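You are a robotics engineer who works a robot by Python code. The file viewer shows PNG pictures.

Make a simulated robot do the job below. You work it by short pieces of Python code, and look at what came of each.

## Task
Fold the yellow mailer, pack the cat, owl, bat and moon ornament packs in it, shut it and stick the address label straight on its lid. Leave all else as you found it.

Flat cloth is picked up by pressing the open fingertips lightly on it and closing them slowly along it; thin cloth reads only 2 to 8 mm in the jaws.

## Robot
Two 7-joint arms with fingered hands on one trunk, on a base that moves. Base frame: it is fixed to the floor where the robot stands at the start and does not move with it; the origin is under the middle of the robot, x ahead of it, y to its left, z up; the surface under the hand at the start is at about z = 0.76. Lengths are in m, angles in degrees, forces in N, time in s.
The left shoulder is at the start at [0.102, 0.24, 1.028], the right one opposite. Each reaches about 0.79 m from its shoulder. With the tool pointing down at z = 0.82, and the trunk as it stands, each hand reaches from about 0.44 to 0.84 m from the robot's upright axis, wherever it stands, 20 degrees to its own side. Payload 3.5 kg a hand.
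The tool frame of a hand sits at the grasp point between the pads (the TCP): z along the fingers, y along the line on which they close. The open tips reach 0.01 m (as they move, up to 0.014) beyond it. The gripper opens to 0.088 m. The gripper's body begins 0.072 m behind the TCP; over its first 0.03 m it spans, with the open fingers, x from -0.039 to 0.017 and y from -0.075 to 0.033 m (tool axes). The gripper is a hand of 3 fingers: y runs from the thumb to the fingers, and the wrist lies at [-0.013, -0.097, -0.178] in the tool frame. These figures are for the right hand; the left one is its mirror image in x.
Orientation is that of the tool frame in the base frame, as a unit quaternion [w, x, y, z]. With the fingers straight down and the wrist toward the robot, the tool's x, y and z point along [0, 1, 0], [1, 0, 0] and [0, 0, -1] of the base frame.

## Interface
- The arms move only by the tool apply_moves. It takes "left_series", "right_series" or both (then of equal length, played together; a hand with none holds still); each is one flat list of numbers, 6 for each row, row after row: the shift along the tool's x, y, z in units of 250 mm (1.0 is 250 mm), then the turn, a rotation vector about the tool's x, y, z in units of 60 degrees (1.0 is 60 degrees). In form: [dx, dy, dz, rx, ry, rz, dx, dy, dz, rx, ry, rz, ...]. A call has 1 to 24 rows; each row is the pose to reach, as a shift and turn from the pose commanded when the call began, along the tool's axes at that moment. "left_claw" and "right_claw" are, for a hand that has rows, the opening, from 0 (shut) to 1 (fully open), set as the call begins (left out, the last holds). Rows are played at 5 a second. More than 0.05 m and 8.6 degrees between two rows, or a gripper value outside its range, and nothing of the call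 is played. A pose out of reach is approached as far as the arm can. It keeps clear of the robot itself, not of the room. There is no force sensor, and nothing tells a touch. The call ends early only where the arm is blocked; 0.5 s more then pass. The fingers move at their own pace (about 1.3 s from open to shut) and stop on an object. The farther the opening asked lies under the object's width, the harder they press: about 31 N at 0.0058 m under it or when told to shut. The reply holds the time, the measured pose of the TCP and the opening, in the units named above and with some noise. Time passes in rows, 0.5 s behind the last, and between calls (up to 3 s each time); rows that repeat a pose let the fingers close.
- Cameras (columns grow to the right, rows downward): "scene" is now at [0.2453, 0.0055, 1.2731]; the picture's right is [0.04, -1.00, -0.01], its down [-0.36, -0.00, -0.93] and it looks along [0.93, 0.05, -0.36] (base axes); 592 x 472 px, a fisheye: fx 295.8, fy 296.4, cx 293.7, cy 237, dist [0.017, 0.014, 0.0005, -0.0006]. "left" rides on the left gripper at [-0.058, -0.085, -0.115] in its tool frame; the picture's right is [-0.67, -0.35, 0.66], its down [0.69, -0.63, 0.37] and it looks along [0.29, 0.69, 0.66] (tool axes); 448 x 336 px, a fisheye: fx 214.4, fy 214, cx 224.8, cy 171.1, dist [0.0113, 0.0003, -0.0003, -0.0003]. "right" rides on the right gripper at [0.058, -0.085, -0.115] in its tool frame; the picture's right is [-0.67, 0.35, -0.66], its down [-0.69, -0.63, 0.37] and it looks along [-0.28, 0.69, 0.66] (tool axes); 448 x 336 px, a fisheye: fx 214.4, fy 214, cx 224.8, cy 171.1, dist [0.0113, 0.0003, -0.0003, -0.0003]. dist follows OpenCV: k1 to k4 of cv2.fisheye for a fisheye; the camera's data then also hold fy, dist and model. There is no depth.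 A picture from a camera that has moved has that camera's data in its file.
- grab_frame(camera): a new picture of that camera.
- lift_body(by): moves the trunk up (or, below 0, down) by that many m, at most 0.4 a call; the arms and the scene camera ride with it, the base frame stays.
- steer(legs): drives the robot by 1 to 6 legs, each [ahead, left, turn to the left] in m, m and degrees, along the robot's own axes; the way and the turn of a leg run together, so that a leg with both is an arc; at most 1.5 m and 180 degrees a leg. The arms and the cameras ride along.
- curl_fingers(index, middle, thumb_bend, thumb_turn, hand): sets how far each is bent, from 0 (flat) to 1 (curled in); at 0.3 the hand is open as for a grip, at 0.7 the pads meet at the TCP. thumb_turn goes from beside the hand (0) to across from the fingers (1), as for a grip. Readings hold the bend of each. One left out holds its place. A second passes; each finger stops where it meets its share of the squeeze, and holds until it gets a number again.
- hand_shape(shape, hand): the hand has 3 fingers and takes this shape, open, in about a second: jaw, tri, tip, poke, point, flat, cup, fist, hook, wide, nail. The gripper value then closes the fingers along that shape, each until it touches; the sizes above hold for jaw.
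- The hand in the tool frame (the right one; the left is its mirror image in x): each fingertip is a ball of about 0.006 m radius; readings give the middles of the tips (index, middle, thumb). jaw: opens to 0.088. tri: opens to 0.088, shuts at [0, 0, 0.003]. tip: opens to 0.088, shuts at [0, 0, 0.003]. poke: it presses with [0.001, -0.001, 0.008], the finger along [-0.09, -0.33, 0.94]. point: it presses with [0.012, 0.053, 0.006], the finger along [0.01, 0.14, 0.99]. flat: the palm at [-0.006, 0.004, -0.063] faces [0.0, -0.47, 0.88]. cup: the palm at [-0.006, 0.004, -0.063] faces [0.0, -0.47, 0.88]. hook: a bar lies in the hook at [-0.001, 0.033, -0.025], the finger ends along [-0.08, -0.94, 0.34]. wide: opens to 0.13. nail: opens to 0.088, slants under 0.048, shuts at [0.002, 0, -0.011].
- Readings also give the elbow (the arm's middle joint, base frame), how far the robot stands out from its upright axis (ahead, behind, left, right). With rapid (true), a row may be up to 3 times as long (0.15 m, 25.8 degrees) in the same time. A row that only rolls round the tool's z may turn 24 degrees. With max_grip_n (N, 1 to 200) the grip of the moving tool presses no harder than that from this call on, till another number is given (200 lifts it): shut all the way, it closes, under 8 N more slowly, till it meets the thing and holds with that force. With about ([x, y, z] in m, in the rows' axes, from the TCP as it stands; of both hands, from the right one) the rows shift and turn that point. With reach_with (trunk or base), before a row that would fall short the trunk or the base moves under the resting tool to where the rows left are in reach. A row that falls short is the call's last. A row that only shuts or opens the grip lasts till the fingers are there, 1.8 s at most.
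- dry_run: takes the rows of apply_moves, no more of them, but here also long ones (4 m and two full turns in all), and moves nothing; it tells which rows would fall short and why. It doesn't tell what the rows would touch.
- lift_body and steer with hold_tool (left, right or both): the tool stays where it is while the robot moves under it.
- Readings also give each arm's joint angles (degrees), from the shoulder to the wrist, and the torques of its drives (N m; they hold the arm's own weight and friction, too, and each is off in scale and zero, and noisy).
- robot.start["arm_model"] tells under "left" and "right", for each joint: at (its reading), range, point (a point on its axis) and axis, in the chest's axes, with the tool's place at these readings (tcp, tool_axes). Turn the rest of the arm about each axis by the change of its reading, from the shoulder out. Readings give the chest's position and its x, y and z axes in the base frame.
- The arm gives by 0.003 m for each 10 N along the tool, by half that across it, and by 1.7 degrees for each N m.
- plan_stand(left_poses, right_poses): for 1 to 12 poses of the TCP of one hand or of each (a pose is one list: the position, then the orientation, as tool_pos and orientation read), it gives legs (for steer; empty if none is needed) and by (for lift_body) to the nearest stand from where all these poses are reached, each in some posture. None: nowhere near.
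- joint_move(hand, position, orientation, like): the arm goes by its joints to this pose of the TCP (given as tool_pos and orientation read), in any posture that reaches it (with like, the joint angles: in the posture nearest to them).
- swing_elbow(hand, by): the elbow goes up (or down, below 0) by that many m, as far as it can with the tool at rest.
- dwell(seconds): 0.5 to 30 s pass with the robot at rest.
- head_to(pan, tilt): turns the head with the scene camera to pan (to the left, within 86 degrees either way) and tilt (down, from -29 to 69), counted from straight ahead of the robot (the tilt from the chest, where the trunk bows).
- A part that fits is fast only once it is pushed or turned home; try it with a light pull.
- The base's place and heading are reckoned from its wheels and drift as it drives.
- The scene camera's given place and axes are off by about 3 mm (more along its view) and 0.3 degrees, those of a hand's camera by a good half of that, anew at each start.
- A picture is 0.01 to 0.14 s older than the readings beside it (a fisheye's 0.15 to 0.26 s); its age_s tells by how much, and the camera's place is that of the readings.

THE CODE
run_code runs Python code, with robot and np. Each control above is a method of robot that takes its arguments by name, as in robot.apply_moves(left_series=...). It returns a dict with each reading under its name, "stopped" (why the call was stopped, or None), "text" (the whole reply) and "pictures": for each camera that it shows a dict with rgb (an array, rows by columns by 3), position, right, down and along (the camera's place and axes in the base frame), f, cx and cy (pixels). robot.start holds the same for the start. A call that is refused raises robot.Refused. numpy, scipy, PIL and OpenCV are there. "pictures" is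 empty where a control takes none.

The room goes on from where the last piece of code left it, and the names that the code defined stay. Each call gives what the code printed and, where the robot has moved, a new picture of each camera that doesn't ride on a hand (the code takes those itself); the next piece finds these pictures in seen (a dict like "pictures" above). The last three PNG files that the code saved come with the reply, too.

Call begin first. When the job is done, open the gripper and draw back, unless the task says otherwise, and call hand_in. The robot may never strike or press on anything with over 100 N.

Request:
begin()

```text
The code runs in /workdir/runs/start0.
time_s: 0.0
left_tool_pos: [0.4417, 0.3408, 1.0473]
left_orientation: [0.0, 0.707, 0.707, 0.001]
left_finger_gap: 0.0878
left_shape: jaw
left_bend: [0.3, 0.3, 0.3, 0.97]
left_fingertips: [[-0.0055, 0.0486, 0.0016], [0.0097, 0.0499, 0.0031], [-0.0001, -0.0501, 0.0004]]
left_joint angles: [25.5, 100.6, 29.3, 123.0, 127.7, -106.6, 77.6]
left_joint torques: [5.01, 8.85, 4.68, -2.46, -0.31, 0.14, -0.01]
left_elbow: [0.1548, 0.5287, 1.0994]
right_tool_pos: [0.5737, -0.0939, 1.0174]
right_orientation: [0.0, 0.707, 0.707, -0.001]
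right_finger_gap: 0.087
right_shape: jaw
right_bend: [0.3, 0.3, 0.3, 0.97]
right_fingertips: [[0.0046, 0.049, 0.0023], [-0.0089, 0.0495, 0.0035], [-0.0008, -0.0498, 0.0004]]
right_joint angles: [121.7, 60.5, -77.0, 105.1, -132.1, 99.2, -137.1]
right_joint torques: [12.04, 3.73, 6.15, -1.47, -0.26, -0.18, 0.22]
right_elbow: [0.3578, -0.3724, 1.167]
trunk travel left (down, up): [-0.125, 0.33]
robot x, y, heading: [-0.0005, -0.0022, 0.0]
stands out: [0.637, 0.238, 0.599, 0.43]
chest position: [0.0578, -0.0003, 1.0377]
chest axes: [[0.9585, -0.0003, -0.2851], [0.0, 1.0, -0.0009], [0.2851, 0.0009, 0.9585]]
head pan, tilt: [2.7, 4.5]
at 0 s; pictures: scene
```

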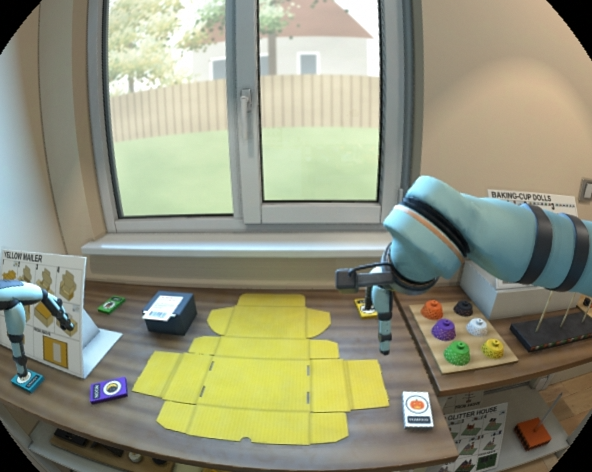

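```python
import json
print({k:(v if k!='pictures' else list(v)) for k,v in robot.start.items() if k not in('text',)})
print([m for m in dir(robot) if not m.startswith('_')])
from PIL import Image
import cv2
def save(p,name,s=2,crop=None):
    im=p['rgb']
    if crop: im=im[crop[1]:crop[3],crop[0]:crop[2]]
    im=cv2.resize(im,None,fx=s,fy=s,interpolation=cv2.INTER_CUBIC)
    Image.fromarray(im).save(name)
r=robot.head_to(pan=0,tilt=35)
p=robot.grab_frame(camera='scene')
print(p.keys()); 
p=p['pictures']['scene']
print({k:v for k,v in p.items() if k!='rgb'})
save(p,'a.png',2.5)
```

```text
{'stopped': None, 'time_s': 0.0, 'left_tool_pos': [0.4417, 0.3408, 1.0473], 'left_orientation': [0.0, 0.707, 0.707, 0.001], 'left_finger_gap': 0.0878, 'left_shape': 'jaw', 'left_bend': [0.3, 0.3, 0.3, 0.97], 'left_fingertips': [[-0.0055, 0.0486, 0.0016], [0.0097, 0.0499, 0.0031], [-0.0001, -0.0501, 0.0004]], 'left_joint angles': [25.5, 100.6, 29.3, 123.0, 127.7, -106.6, 77.6], 'left_joint torques': [5.01, 8.85, 4.68, -2.46, -0.31, 0.14, -0.01], 'left_elbow': [0.1548, 0.5287, 1.0994], 'right_tool_pos': [0.5737, -0.0939, 1.0174], 'right_orientation': [0.0, 0.707, 0.707, -0.001], 'right_finger_gap': 0.087, 'right_shape': 'jaw', 'right_bend': [0.3, 0.3, 0.3, 0.97], 'right_fingertips': [[0.0046, 0.049, 0.0023], [-0.0089, 0.0495, 0.0035], [-0.0008, -0.0498, 0.0004]], 'right_joint angles': [121.7, 60.5, -77.0, 105.1, -132.1, 99.2, -137.1], 'right_joint torques': [12.04, 3.73, 6.15, -1.47, -0.26, -0.18, 0.22], 'right_elbow': [0.3578, -0.3724, 1.167], 'trunk travel left (down, up)': [-0.125, 0.33], 'robot x, y, heading': [-0.0005, -0.0022, 0.0], 'stands out': [0.637, 0.238, 0.599, 0.43], 'chest position': [0.0578, -0.0003, 1.0377], 'chest axes': [[0.9585, -0.0003, -0.2851], [0.0, 1.0, -0.0009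], [0.2851, 0.0009, 0.9585]], 'head pan, tilt': [2.7, 4.5], 'pictures': ['scene', 'right', 'left'], 'arm_model': {'left': {'at': [25.53, 100.6, 29.26, 123.01, 127.69, -106.63, 77.57], 'range': [[-66.0, 170.0], [-23.0, 147.0], [-147.0, 147.0], [2.0, 144.0], [-164.0, 164.0], [-164.0, 164.0], [-172.0, 172.0]], 'point': [[0.0357, 0.1721, 0.0005], [0.0442, 0.2389, 0.0025], [0.0486, 0.3274, 0.0201], [0.0754, 0.5284, 0.0844], [0.1273, 0.486, 0.153], [0.2159, 0.3517, 0.2621], [0.2603, 0.3517, 0.2296]], 'axis': [[0.0014, -0.9551, -0.2964], [0.9008, -0.1275, 0.4152], [-0.0485, -0.9795, -0.1957], [0.8168, 0.0739, -0.5721], [-0.4556, 0.6909, -0.5613], [-0.9028, -0.1863, -0.3877], [-0.8072, -0.0014, 0.5903]], 'slides': [False, False, False, False, False, False, False], 'tcp': [0.3601, 0.3393, 0.1199], 'tool_axes': [[-0.0006, 1.0, 0.0015], [0.9572, 0.0002, 0.2894], [0.2894, 0.0016, -0.9572]]}, 'right': {'at': [121.71, 60.46, -76.99, 105.08, -132.1, 99.19, -137.06], 'range': [[-66.0, 170.0], [-23.0, 147.0], [-147.0, 147.0], [2.0, 144.0], [-164.0, 164.0], [-164.0, 164.0], [-172.0, 172.0]], 'point': [[0.0358, -0.174, 0.0002], [0.0526, -0.2324, 0.0292], [0.1084, -0.2814, 0.0807], [0.2515, -0.3714, 0.2099], [0.297, -0.2933, 0.242], [0.3499, -0.1087, 0.2716], [0.3943, -0.1086, 0.239]], 'axis': [[-0.0009, -0.9556, 0.2947], [0.5288, -0.2506, -0.8109], [0.6174, -0.5421, 0.5701], [-0.6463, 0.0636, 0.7604], [0.2724, 0.9501, 0.152], [0.0535, 0.6345, -0.7711], [0.8059, 0.0009, -0.592]], 'slides': [False, False, False, False, False, False, False], 'tcp': [0.4938, -0.0958, 0.1291], 'tool_axes': [[-0.0006, 1.0, 0.0007], [0.9578, 0.0003, 0.2873], [0.2873, 0.0009, -0.9578]]}}}
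['Refused', 'start']
dict_keys(['stopped', 'text', 'taken', 'pictures'])
{'position': array([2.2800e-01, 1.0000e-03, 1.2273e+00]), 'right': array([-0.0015, -1.    ,  0.0014]), 'down': array([-7.824e-01,  4.000e-04, -6.228e-01]), 'along': array([ 0.6228, -0.002 , -0.7824]), 'f': 295.8, 'cx': 293.7, 'cy': 237.0, 'fy': 296.4, 'dist': array([ 0.017 ,  0.014 ,  0.0005, -0.0006]), 'model': 'fisheye', 'age_s': 0.188}
at 1 s; pictures: scene, a.png
```

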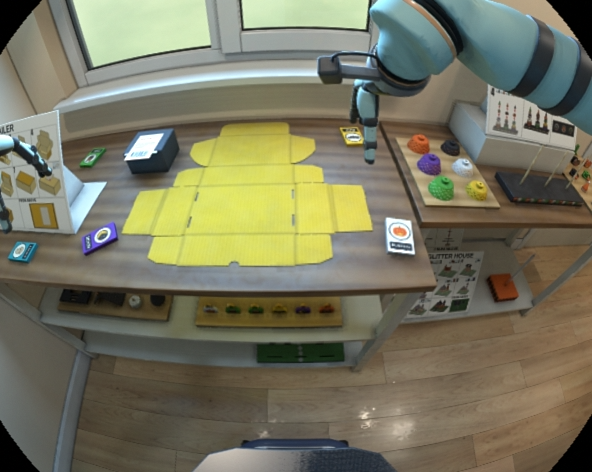

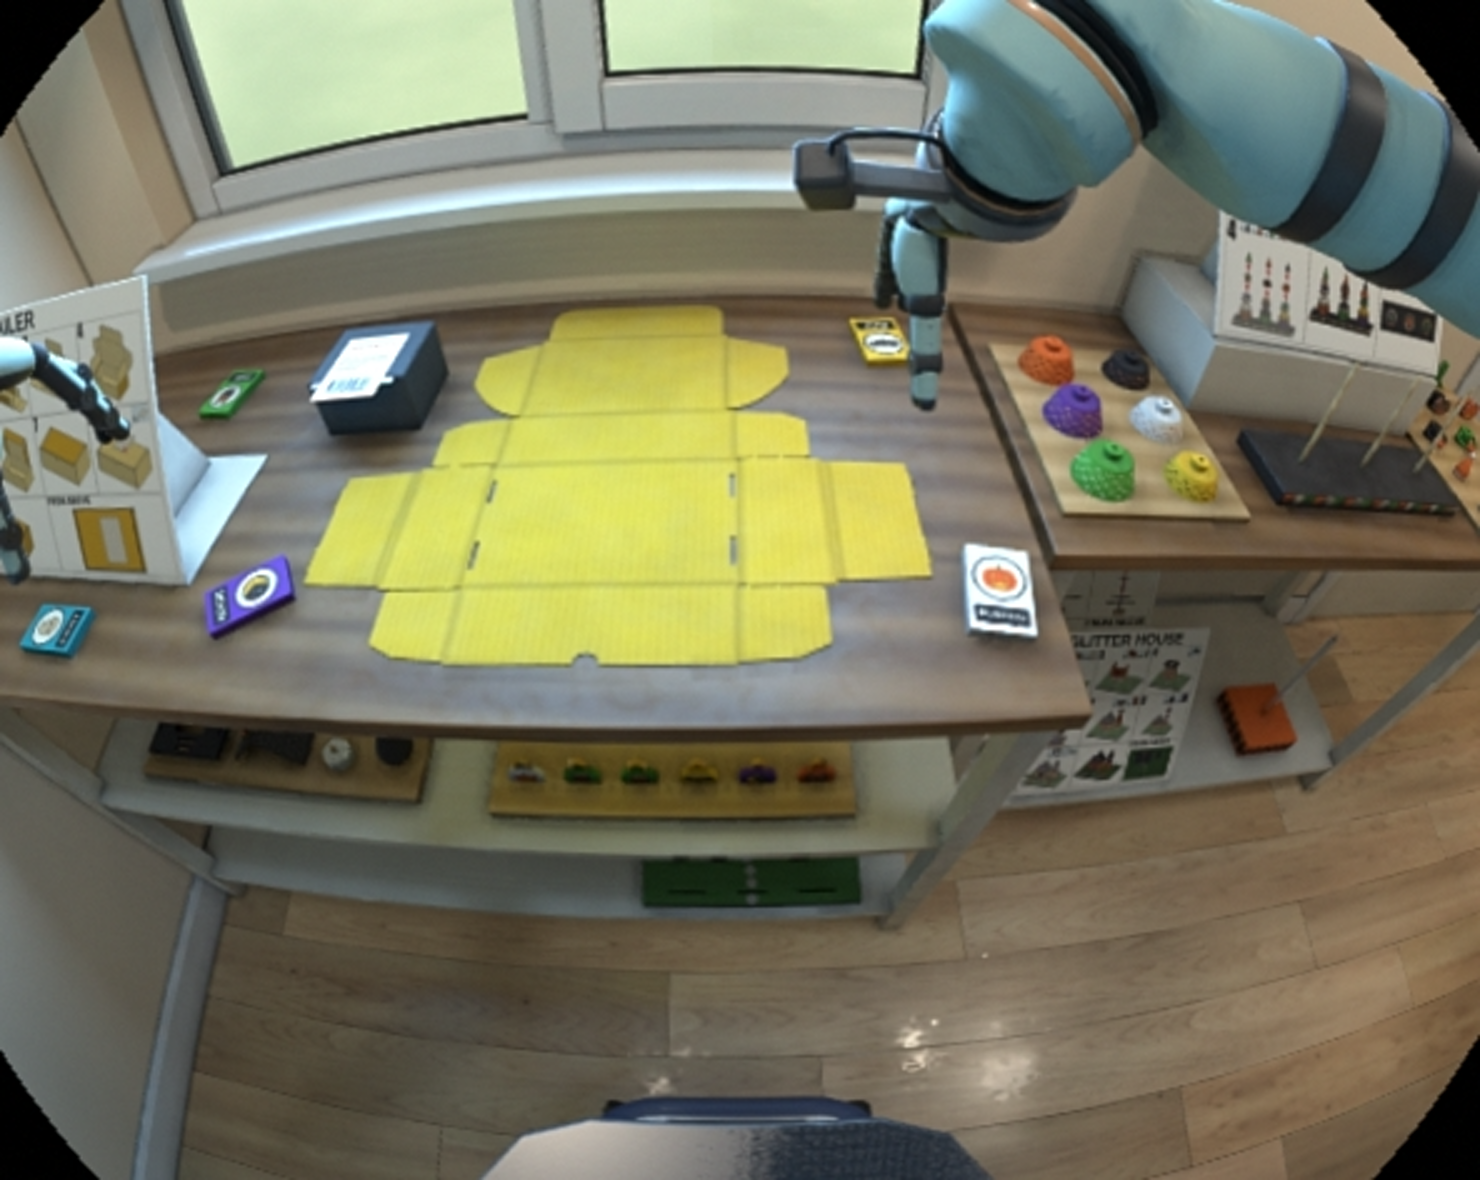

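```python
from scipy.spatial.transform import Rotation as Rot, Slerp
def grab(c):
    return robot.grab_frame(camera=c)['pictures'][c]
def ray(p,u,v):
    K=np.array([[p['f'],0,p['cx']],[0,p['fy'],p['cy']],[0,0,1.]])
    x=(u-p['cx'])/p['f']; y=(v-p['cy'])/p['fy']
    td=np.hypot(x,y); th=td; k=p['dist']
    for i in range(20):
        th=td/(1+k[0]*th**2+k[1]*th**4+k[2]*th**6+k[3]*th**8)
    s=np.sin(th)/max(td,1e-9)
    d=x*s*np.array(p['right'])+y*s*np.array(p['down'])+np.cos(th)*np.array(p['along'])
    return d/np.linalg.norm(d)
def hit(p,u,v,z=0.76):
    d=ray(p,u,v); o=np.array(p['position']); return o+d*(z-o[2])/d[2]
def proj(p,P):
    P=np.asarray(P,float)-np.array(p['position'])
    x=P@np.array(p['right']);y=P@np.array(p['down']);z=P@np.array(p['along'])
    r=np.hypot(x,y); th=np.arctan2(r,z);k=p['dist']
    td=th*(1+k[0]*th**2+k[1]*th**4+k[2]*th**6+k[3]*th**8)
    s=td/np.maximum(r,1e-9)
    return np.stack([p['cx']+p['f']*x*s,p['cy']+p['fy']*y*s],-1)
def ortho(p,x0,x1,y0,y1,z=0.76,res=0.0005,grid=0.05):
    xs=np.arange(x1,x0,-res); ys=np.arange(y1,y0,-res)
    X,Y=np.meshgrid(xs,ys,indexing='ij')
    uv=proj(p,np.stack([X,Y,np.full_like(X,z)],-1)).astype(np.float32)
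    im=cv2.remap(p['rgb'],uv[...,0],uv[...,1],cv2.INTER_CUBIC)
    if grid:
        for g in np.arange(np.ceil(x0/grid)*grid,x1,grid):
            i=int(round((x1-g)/res)); 
            im[min(i,len(xs)-1),::6]=(255,0,0); cv2.putText(im,'%.2f'%g,(2,i-2),0,0.45,(255,255,255),1)
        for g in np.arange(np.ceil(y0/grid)*grid,y1,grid):
            j=int(round((y1-g)/res)); 
            im[::6,min(j,len(ys)-1)]=(255,0,0); cv2.putText(im,'%.2f'%g,(j+2,12),0,0.45,(255,255,255),1)
    return im
def pin(p,target,fov=40,n=900):
    o=np.array(p['position']); a=np.array(target)-o; a/=np.linalg.norm(a)
    r=np.cross(a,[0,0,1.]); r/=np.linalg.norm(r); d=np.cross(a,r)
    t=np.tan(np.radians(fov/2)); g=np.linspace(-t,t,n)
    U,V=np.meshgrid(g,g)
    P=o+a+U[...,None]*r+V[...,None]*d
    uv=proj(p,P).astype(np.float32)
    return cv2.remap(p['rgb'],uv[...,0],uv[...,1],cv2.INTER_CUBIC)
def sv(im,name): Image.fromarray(im).save(name)
p0=p
sv(ortho(p,0.35,1.0,-0.35,0.7,res=0.0007),'a.png')
save(grab('left'),'b.png',2.5)
save(grab('right'),'c.png',2.5)
```

```text
at 1 s; pictures: a.png, b.png, c.png
```

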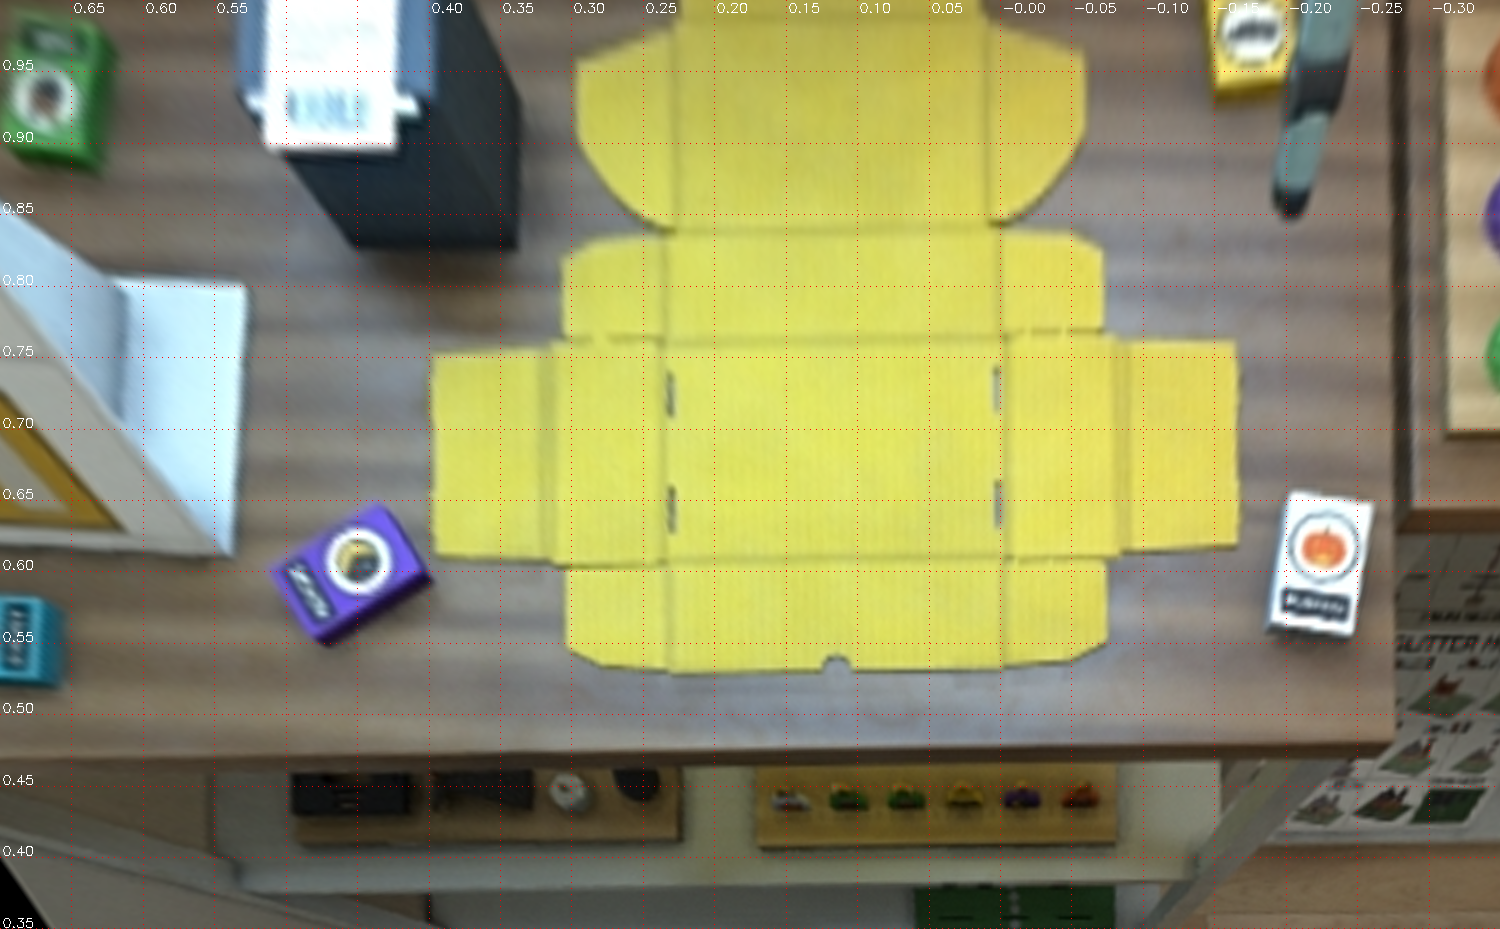

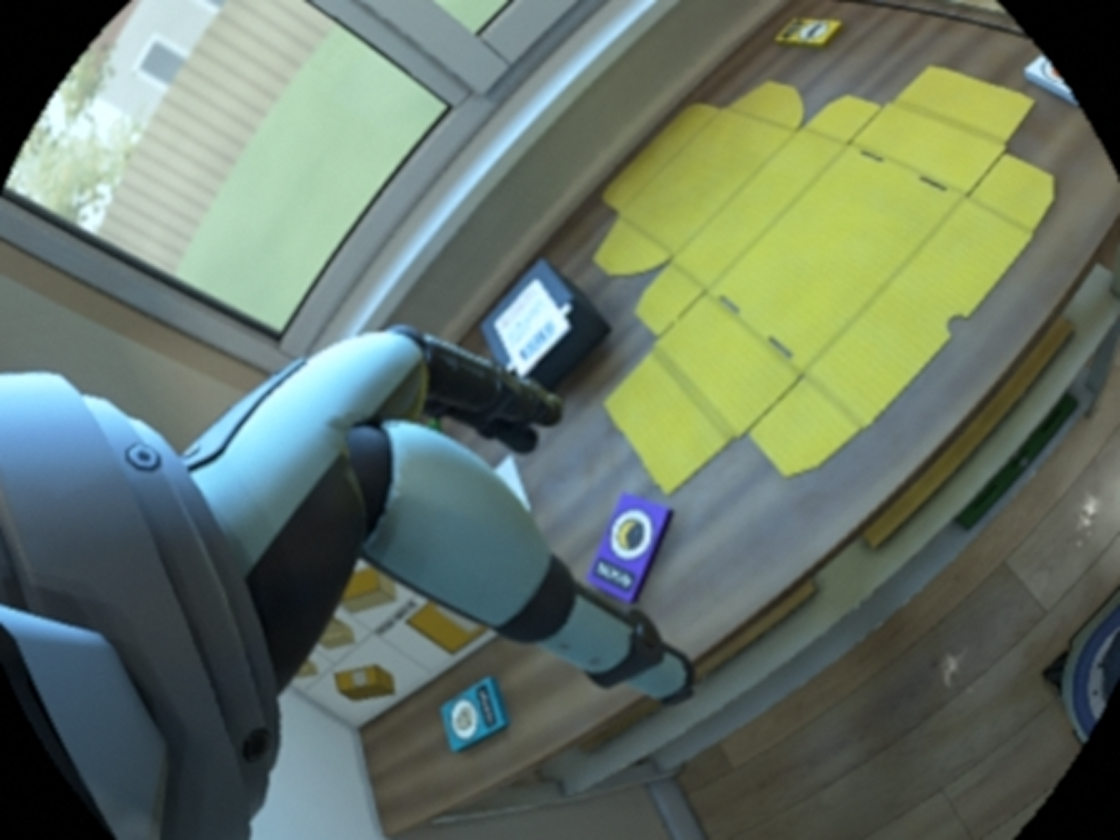

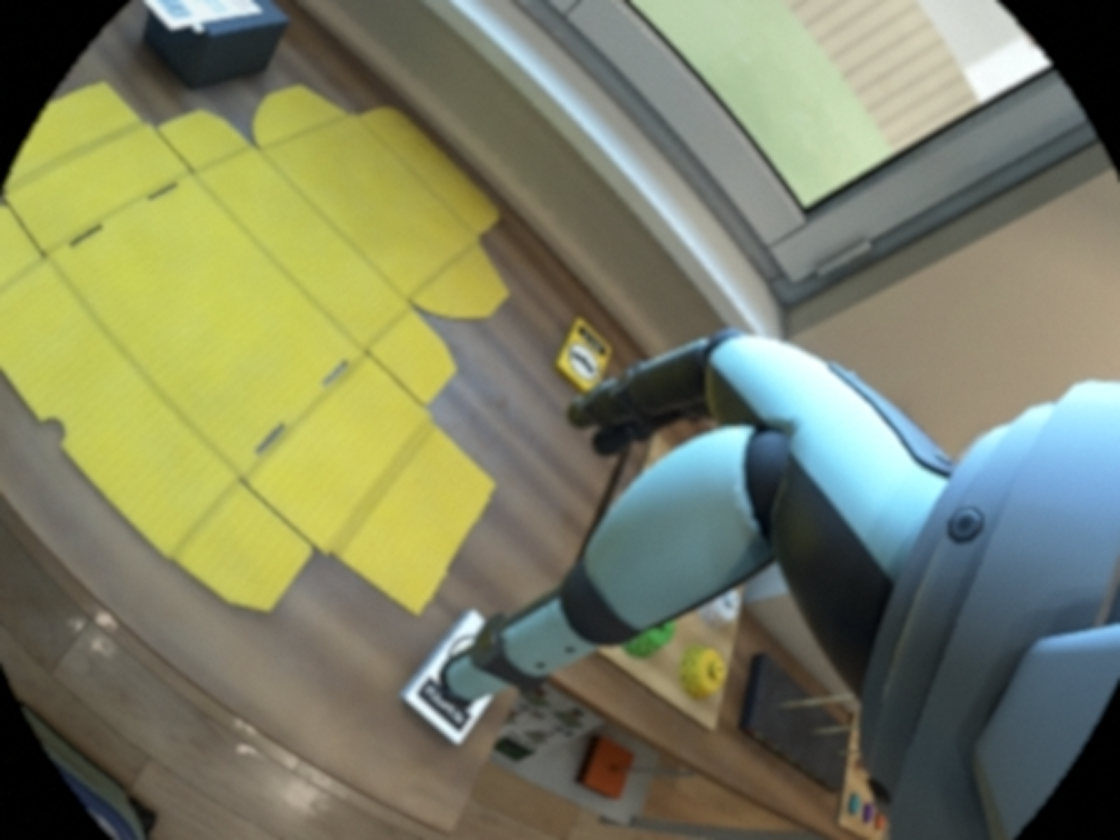

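```python
def q2R(q): return Rot.from_quat([q[1],q[2],q[3],q[0]])
def R2q(R):
    q=R.as_quat(); return [float(q[3]),float(q[0]),float(q[1]),float(q[2])]
DOWN=Rot.from_matrix(np.array([[0,1,0],[1,0,0],[0,0,-1.]]).T)
last={}
cmd={}
def upd(r):
    global last
    last=r
    return r
def meas(h,r=None):
    r=r or last
    return np.array(r[h+'_tool_pos'],float),q2R(r[h+'_orientation'])
def sync(h=None):
    for k in ([h] if h else ['left','right']): cmd[k]=meas(k)
upd(robot.dwell(seconds=0.5)); sync()
print(last['text'])
def rows_for(h,poses):
    P0,R0=cmd[h]; out=[]
    for P,R in poses:
        out+=list(R0.inv().apply(np.asarray(P)-P0)/0.25)+list(np.degrees((R0.inv()*R).as_rotvec())/60)
    return [float(x) for x in out]
def interp(a,b,n):
    (P0,R0),(P1,R1)=a,b
    rv=(R0.inv()*R1).as_rotvec()
    return [(P0+(np.asarray(P1)-P0)*t,R0*Rot.from_rotvec(rv*t)) for t in np.arange(1,n+1)/n]
def nsteps(a,b,step=0.04,ang=8.0):
    return max(1,int(np.ceil(max(np.linalg.norm(np.asarray(b[0])-a[0])/step,np.degrees((a[1].inv()*b[1]).magnitude())/ang)-1e-9)))
def play(L=None,R=None,lc=None,rc=None,verbose=True,**kw):
    n=len(L) if L is not None else len(R)
    if L is not None and R is not None: assert len(L)==len(R)
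    for i in range(0,n,24):
        a=dict(kw)
        if L is not None:
            a['left_series']=rows_for('left',L[i:i+24])
            if lc is not None: a['left_claw']=lc
        if R is not None:
            a['right_series']=rows_for('right',R[i:i+24])
            if rc is not None: a['right_claw']=rc
        r=upd(robot.apply_moves(**a))
        for h,S in (('left',L),('right',R)):
            if S is not None: cmd[h]=(np.array(S[i:i+24][-1][0],float),S[i:i+24][-1][1])
        if r['stopped']:
            print('STOPPED',r['stopped']); print(r['text'][:700])
            for h,S in (('left',L),('right',R)):
                if S is not None: sync(h)
            return False
    if verbose:
        for h,S in (('left',L),('right',R)):
            if S is not None: err(h)
    return True
def err(h):
    P,Rm=meas(h); print(h,'at',P.round(4),'err mm',((P-cmd[h][0])*1000).round(1),'ang',np.degrees((Rm*cmd[h][1].inv()).as_rotvec()).round(1),'gap',last[h+'_finger_gap'])
def go(h,P=None,R=None,step=0.04,ang=8,claw=None,**kw):
    b=(np.array(P,float) if P is not None else cmd[h][0],R if R is not None else cmd[h][1])
    S=interp(cmd[h],b,nsteps(cmd[h],b,step,ang))
    return play(L=S,lc=claw,**kw) if h=='left' else play(R=S,rc=claw,**kw)
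def go2(L,R,step=0.04,ang=8,**kw):
    L=(np.array(L[0],float),L[1]);R=(np.array(R[0],float),R[1])
    n=max(nsteps(cmd['left'],L,step,ang),nsteps(cmd['right'],R,step,ang))
    return play(interp(cmd['left'],L,n),interp(cmd['right'],R,n),**kw)
def dry(h,poses):
    return robot.dry_run(**{h+'_series':rows_for(h,poses)})
print(dry('left',[(np.array([0.42,0.42,1.2]),DOWN)]))
```

```text
time_s: 1.9
left_tool_pos: [0.4416, 0.3404, 1.0476]
left_orientation: [0.001, 0.707, 0.707, 0.0]
left_finger_gap: 0.0878
left_shape: jaw
left_bend: [0.3, 0.3, 0.3, 0.97]
left_fingertips: [[-0.0055, 0.0486, 0.0016], [0.0097, 0.0499, 0.0031], [-0.0001, -0.0501, 0.0004]]
left_joint angles: [25.6, 100.7, 29.2, 123.0, 127.8, -106.6, 77.6]
left_joint torques: [5.06, 8.91, 4.76, -2.43, -0.31, 0.13, -0.02]
left_elbow: [0.1542, 0.5295, 1.0958]
right_tool_pos: [0.5739, -0.094, 1.0169]
right_orientation: [0.0, 0.707, 0.707, -0.002]
right_finger_gap: 0.087
right_shape: jaw
right_bend: [0.3, 0.3, 0.3, 0.97]
right_fingertips: [[0.0046, 0.049, 0.0023], [-0.0089, 0.0495, 0.0035], [-0.0008, -0.0498, 0.0004]]
right_joint angles: [121.7, 60.4, -77.0, 105.0, -132.1, 99.2, -137.1]
right_joint torques: [12.08, 3.72, 6.12, -1.46, -0.26, -0.18, 0.23]
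right_elbow: [0.3578, -0.3724, 1.167]
trunk travel left (down, up): [-0.125, 0.33]
robot x, y, heading: [-0.0005, -0.0022, 0.0]
stands out: [0.637, 0.238, 0.599, 0.43]
chest position: [0.0578, -0.0004, 1.0377]
chest axes: [[0.9585, -0.0003, -0.2851], [0.0, 1.0, -0.0009], [0.2851, 0.0009, 0.9585]]
head pan, tilt: [-0.1, 34.9]
{'stopped': None, 'text': 'every row is in reach\nleft fingertips at the last pose, as now bent (base frame): [[0.468, 0.415, 1.199], [0.469, 0.429, 1.198], [0.369, 0.42, 1.2]]', 'every row is in reach': '', 'left fingertips at the last pose, as now bent (base frame)': [[0.468, 0.415, 1.199], [0.469, 0.429, 1.198], [0.369, 0.42, 1.2]], 'pictures': {}}
at 2 s; pictures: scene
```

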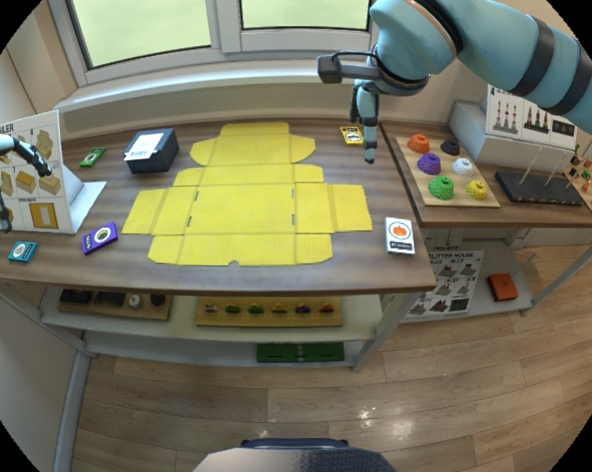

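```python
go('left',[0.42,0.42,1.25],DOWN)
upd(robot.head_to(pan=50,tilt=15))
p=grab('scene'); save(p,'a.png',2)
sv(pin(p,[0.65,0.70,0.88],45),'b.png')
```

```text
left at [0.4178 0.4205 1.2524] err mm [-2.2  0.5  2.4] ang [ 0.1 -0.1  0. ] gap 0.0878
at 6 s; pictures: scene, a.png, b.png
```

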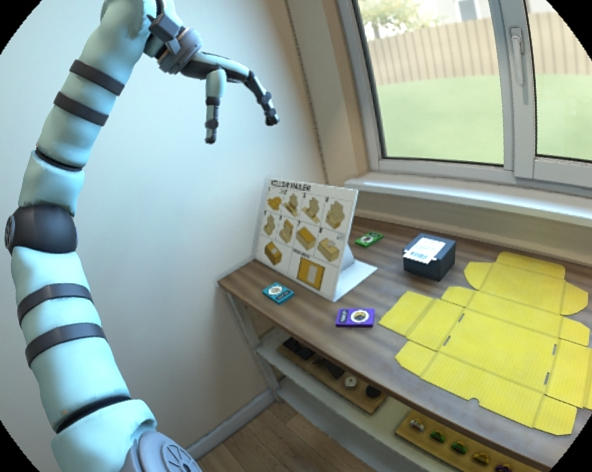

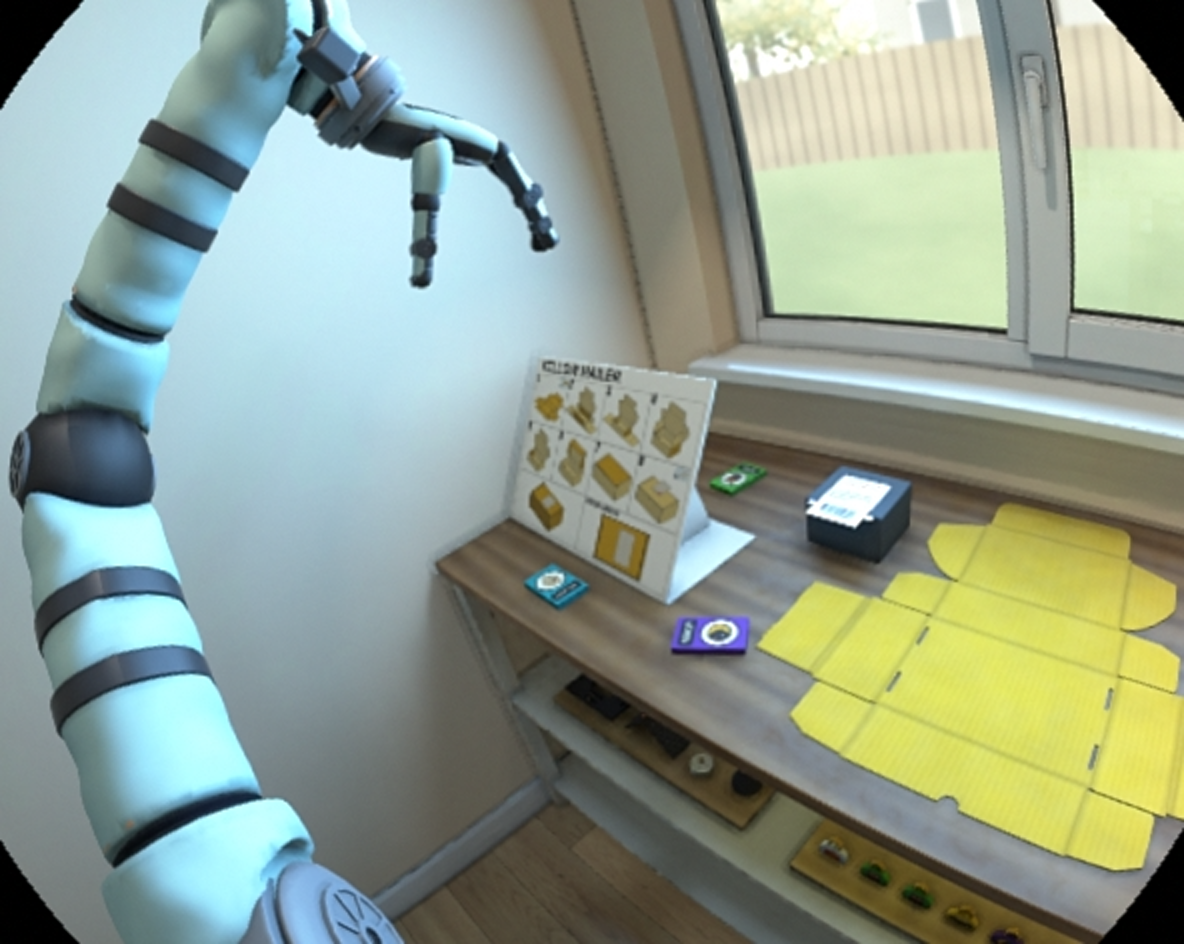

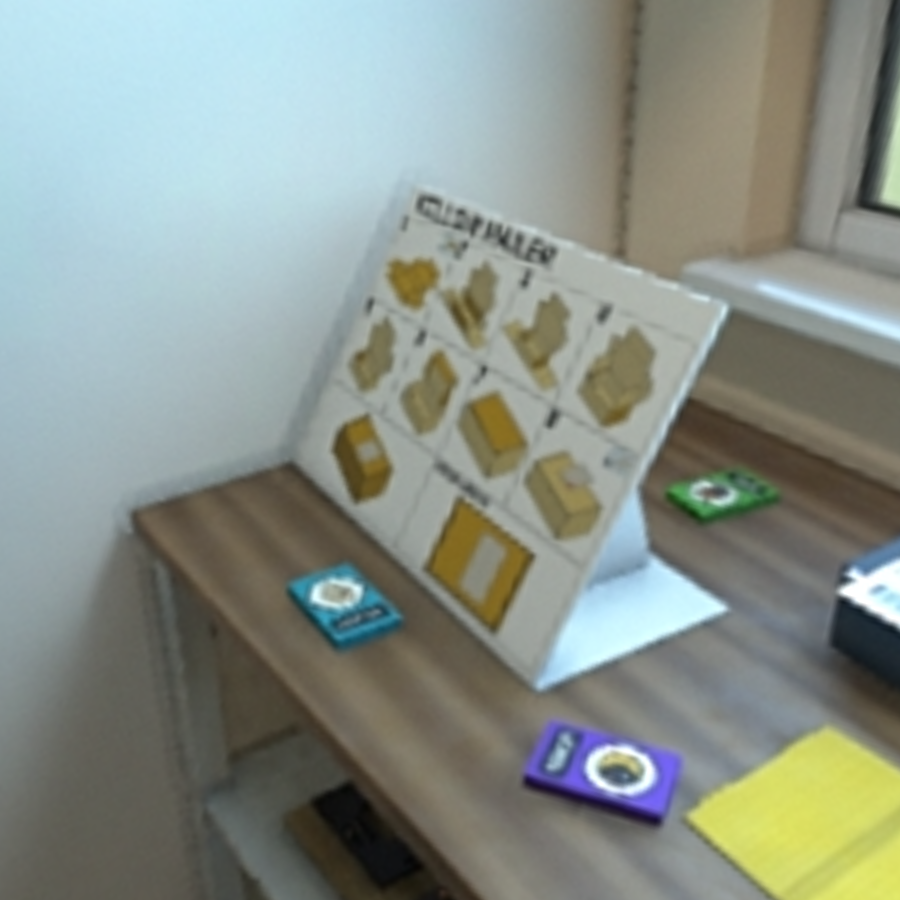

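```python
def Rw(axis,deg): return Rot.from_rotvec(np.radians(deg)*np.array(axis,float)/np.linalg.norm(axis))
X,Y,Z=np.eye(3)
Rl=Rw(Y,-30)*DOWN
print(dry('left',interp(cmd['left'],(np.array([0.50,0.74,0.95]),Rl),10))['text'])
print(hit(p,219,282),hit(p,255,259),hit(p,333,301))
```

```text
every row is in reach
left fingertips at the last pose, as now bent (base frame): [[0.542, 0.735, 0.975], [0.544, 0.749, 0.975], [0.456, 0.74, 0.926]]
[0.47190112 0.94773687 0.76      ] [0.63798277 0.95807036 0.76      ] [0.61900637 0.54753337 0.76      ]
at 6 s; pictures: scene
```

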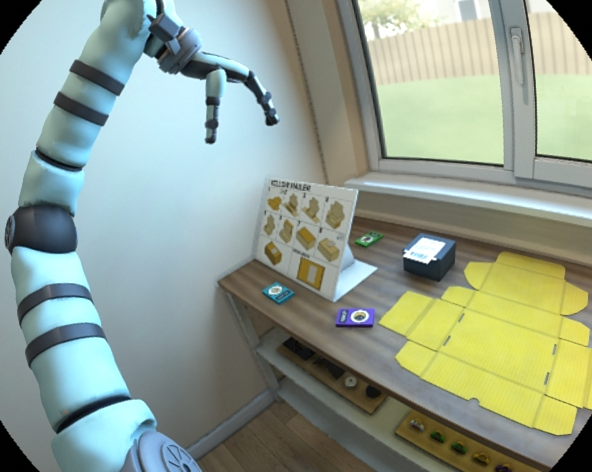

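```python
go('left',[0.50,0.78,0.95],Rl)
print(last['left_elbow'])
pl=grab('left'); save(pl,'a.png',2.5)
sv(pin(pl,[0.66,0.74,0.88],80,1200),'b.png')
```

```text
left at [0.4976 0.7768 0.9523] err mm [-2.4 -3.2  2.3] ang [ 0.   0.3 -0.4] gap 0.0878
[0.2189, 0.5169, 1.0485]
at 9 s; pictures: scene, a.png, b.png
```

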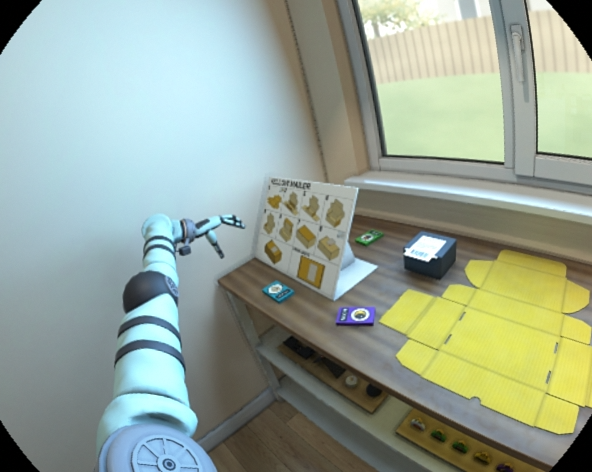

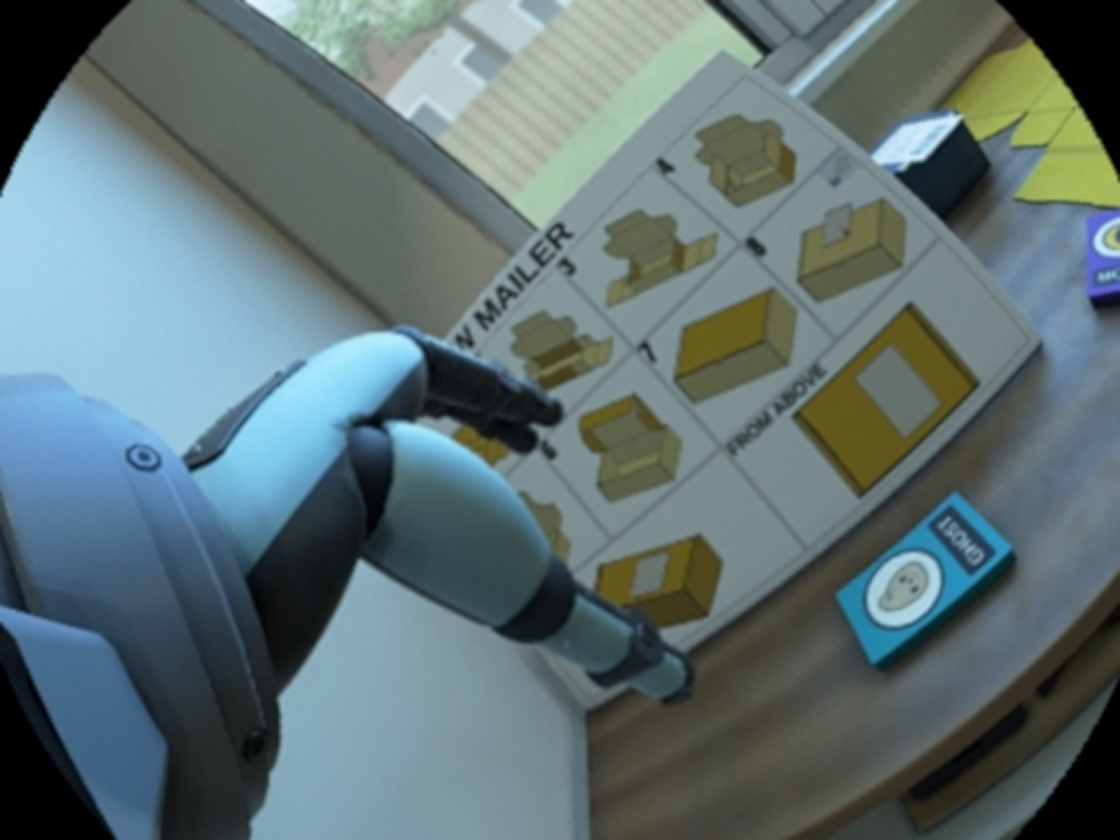

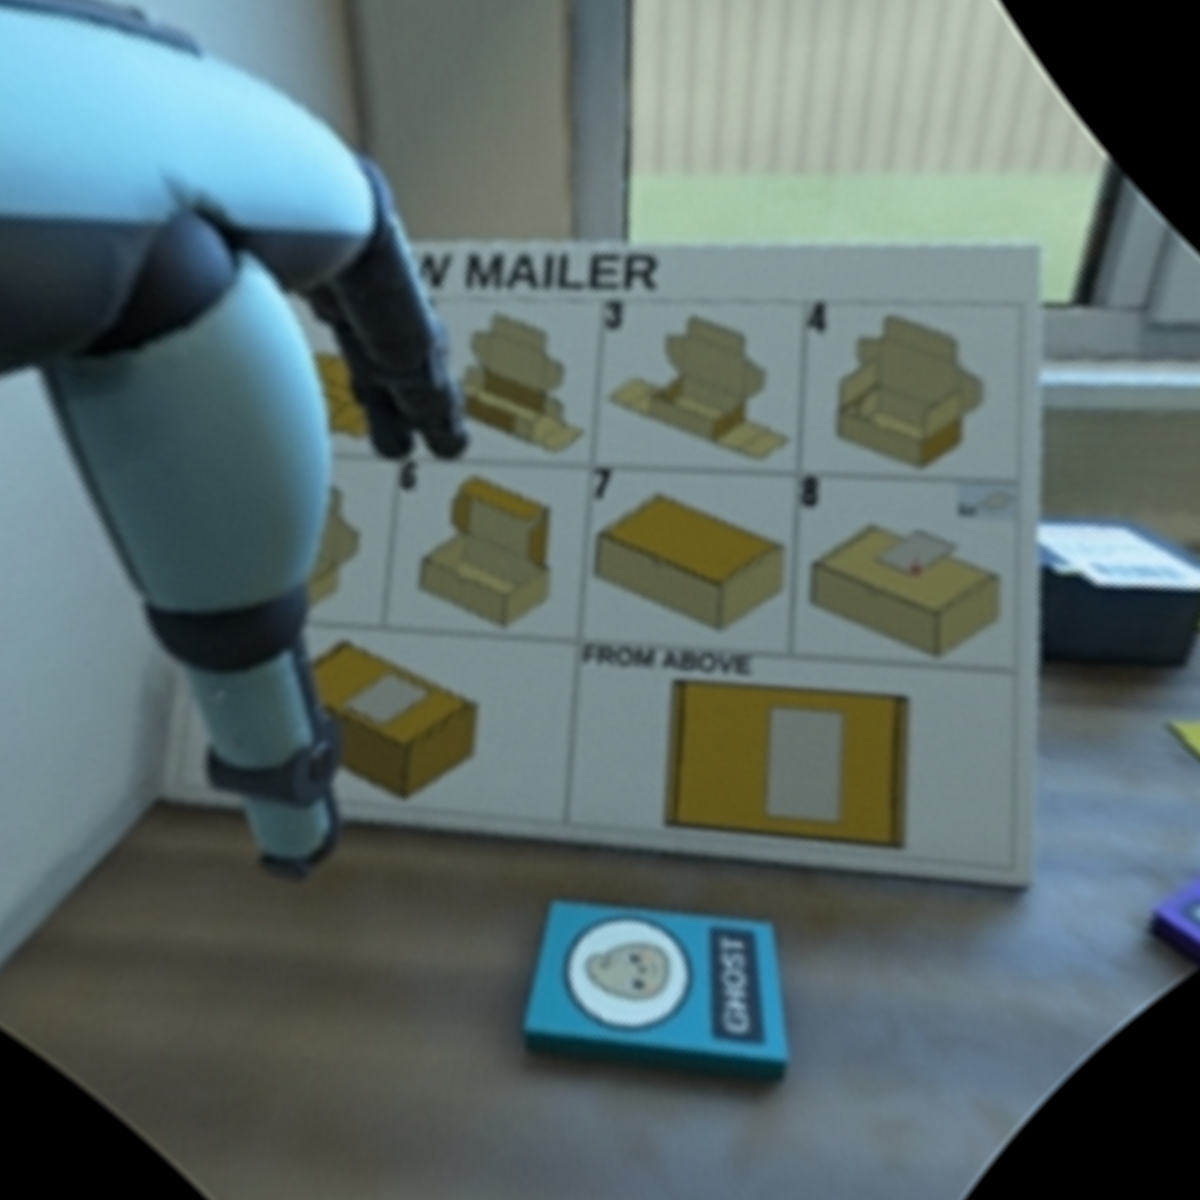

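```python
upd(robot.hand_shape(shape='fist',hand='left'))
Rl2=Rw(Z,15)*Rw(Y,-20)*DOWN
go('left',[0.53,0.84,0.90],Rl2)
pl=grab('left')
sv(pin(pl,[0.68,0.80,0.92],70,1200),'a.png')
go('left',[0.56,0.74,0.90],Rl2)
pl2=grab('left')
sv(pin(pl2,[0.68,0.68,0.92],70,1200),'b.png')
```

```text
left at [0.499  0.7783 0.9519] err mm [-31.  -61.7  51.9] ang [  1.1  -9.  -14.6] gap 0.0807
left at [0.4987 0.778  0.9497] err mm [-61.3  38.   49.7] ang [  1.2  -9.  -14.5] gap 0.0807
at 12 s; pictures: scene, a.png, b.png
```

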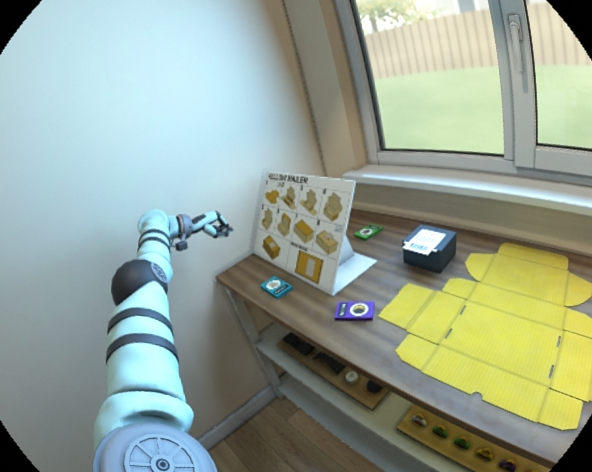

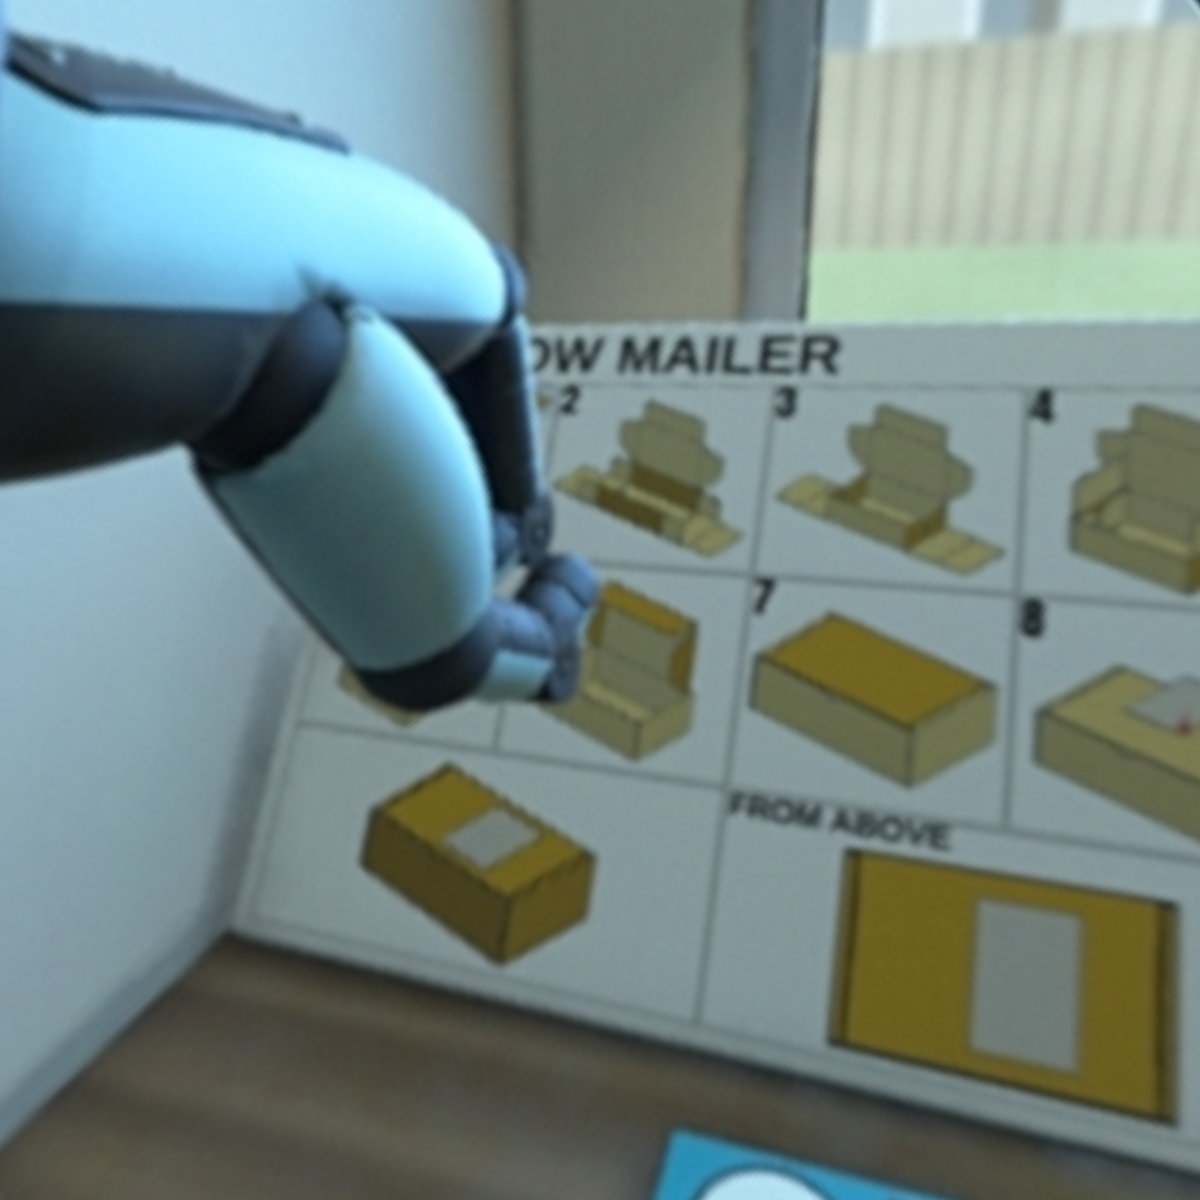

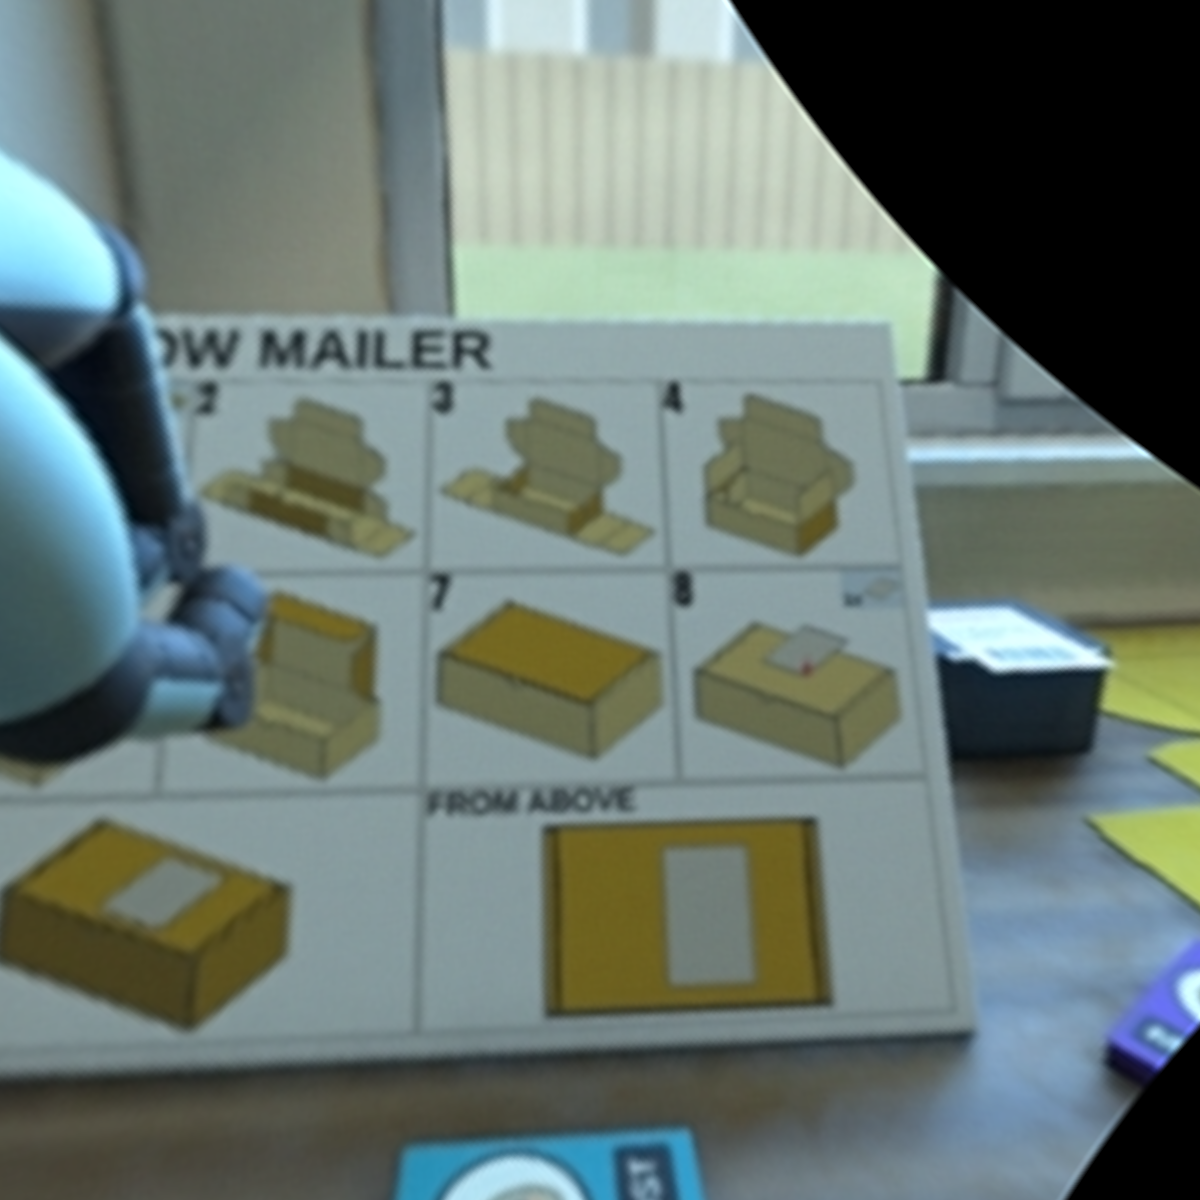

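```python
print(last['text']); print(last.keys())
```

```text
time_s: 12.3
left_tool_pos: [0.4987, 0.778, 0.9497]
left_orientation: [0.177, 0.682, 0.688, 0.178]
left_finger_gap: 0.0807
left_shape: fist
left_bend: [1.0, 1.0, 0.86, 0.85]
left_fingertips: [[-0.0044, -0.0045, -0.0482], [0.0076, -0.0065, -0.048], [-0.0159, 0.015, -0.0165]]
left_joint angles: [68.0, 87.1, 59.8, 2.4, 72.0, -87.5, -51.0]
left_joint torques: [5.85, 11.91, 0.56, 4.27, 0.39, 0.34, -0.04]
left_elbow: [0.2184, 0.5219, 1.0655]
left hand out of reach, approached as far as the arm can: row 1 (row 1: joint 4 at its end (1 is at the shoulder); short by 0.033 m and 0.0 degrees)
right_tool_pos: [0.5727, -0.095, 1.017]
right_orientation: [0.0, 0.707, 0.707, -0.002]
right_finger_gap: 0.0871
right_shape: jaw
right_bend: [0.3, 0.3, 0.3, 0.97]
right_fingertips: [[0.0046, 0.049, 0.0023], [-0.0089, 0.0495, 0.0035], [-0.0008, -0.0498, 0.0004]]
right_joint angles: [125.4, 61.4, -77.9, 105.1, -130.2, 99.8, -137.8]
right_joint torques: [12.21, 3.99, 6.07, -1.39, -0.24, -0.17, 0.26]
right_elbow: [0.3614, -0.3715, 1.1627]
left joints allow a turn about the tool's z of: [0.0, 0.0]
trunk travel left (down, up): [-0.114, 0.341]
robot x, y, heading: [-0.0005, -0.0022, 0.0]
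stands out: [0.637, 0.239, 0.847, 0.43]
chest position: [0.0664, 0.0028, 1.0255]
chest axes: [[0.9527, -0.0005, -0.3038], [0.0, 1.0, -0.0017], [0.3038, 0.0017, 0.9527]]
head pan, tilt: [50.1, 15.0]
dict_keys(['stopped', 'text', 'time_s', 'left_tool_pos', 'left_orientation', 'left_finger_gap', 'left_shape', 'left_bend', 'left_fingertips', 'left_joint angles', 'left_joint torques', 'left_elbow', 'left hand out of reach, approached as far as the arm can', 'right_tool_pos', 'right_orientation', 'right_finger_gap', 'right_shape', 'right_bend', 'right_fingertips', 'right_joint angles', 'right_joint torques', 'right_elbow', "left joints allow a turn about the tool's z of", 'trunk travel left (down, up)', 'robot x, y, heading', 'stands out', 'chest position', 'chest axes', 'head pan, tilt', 'pictures'])
at 12 s; pictures: none, as the robot has not moved
```

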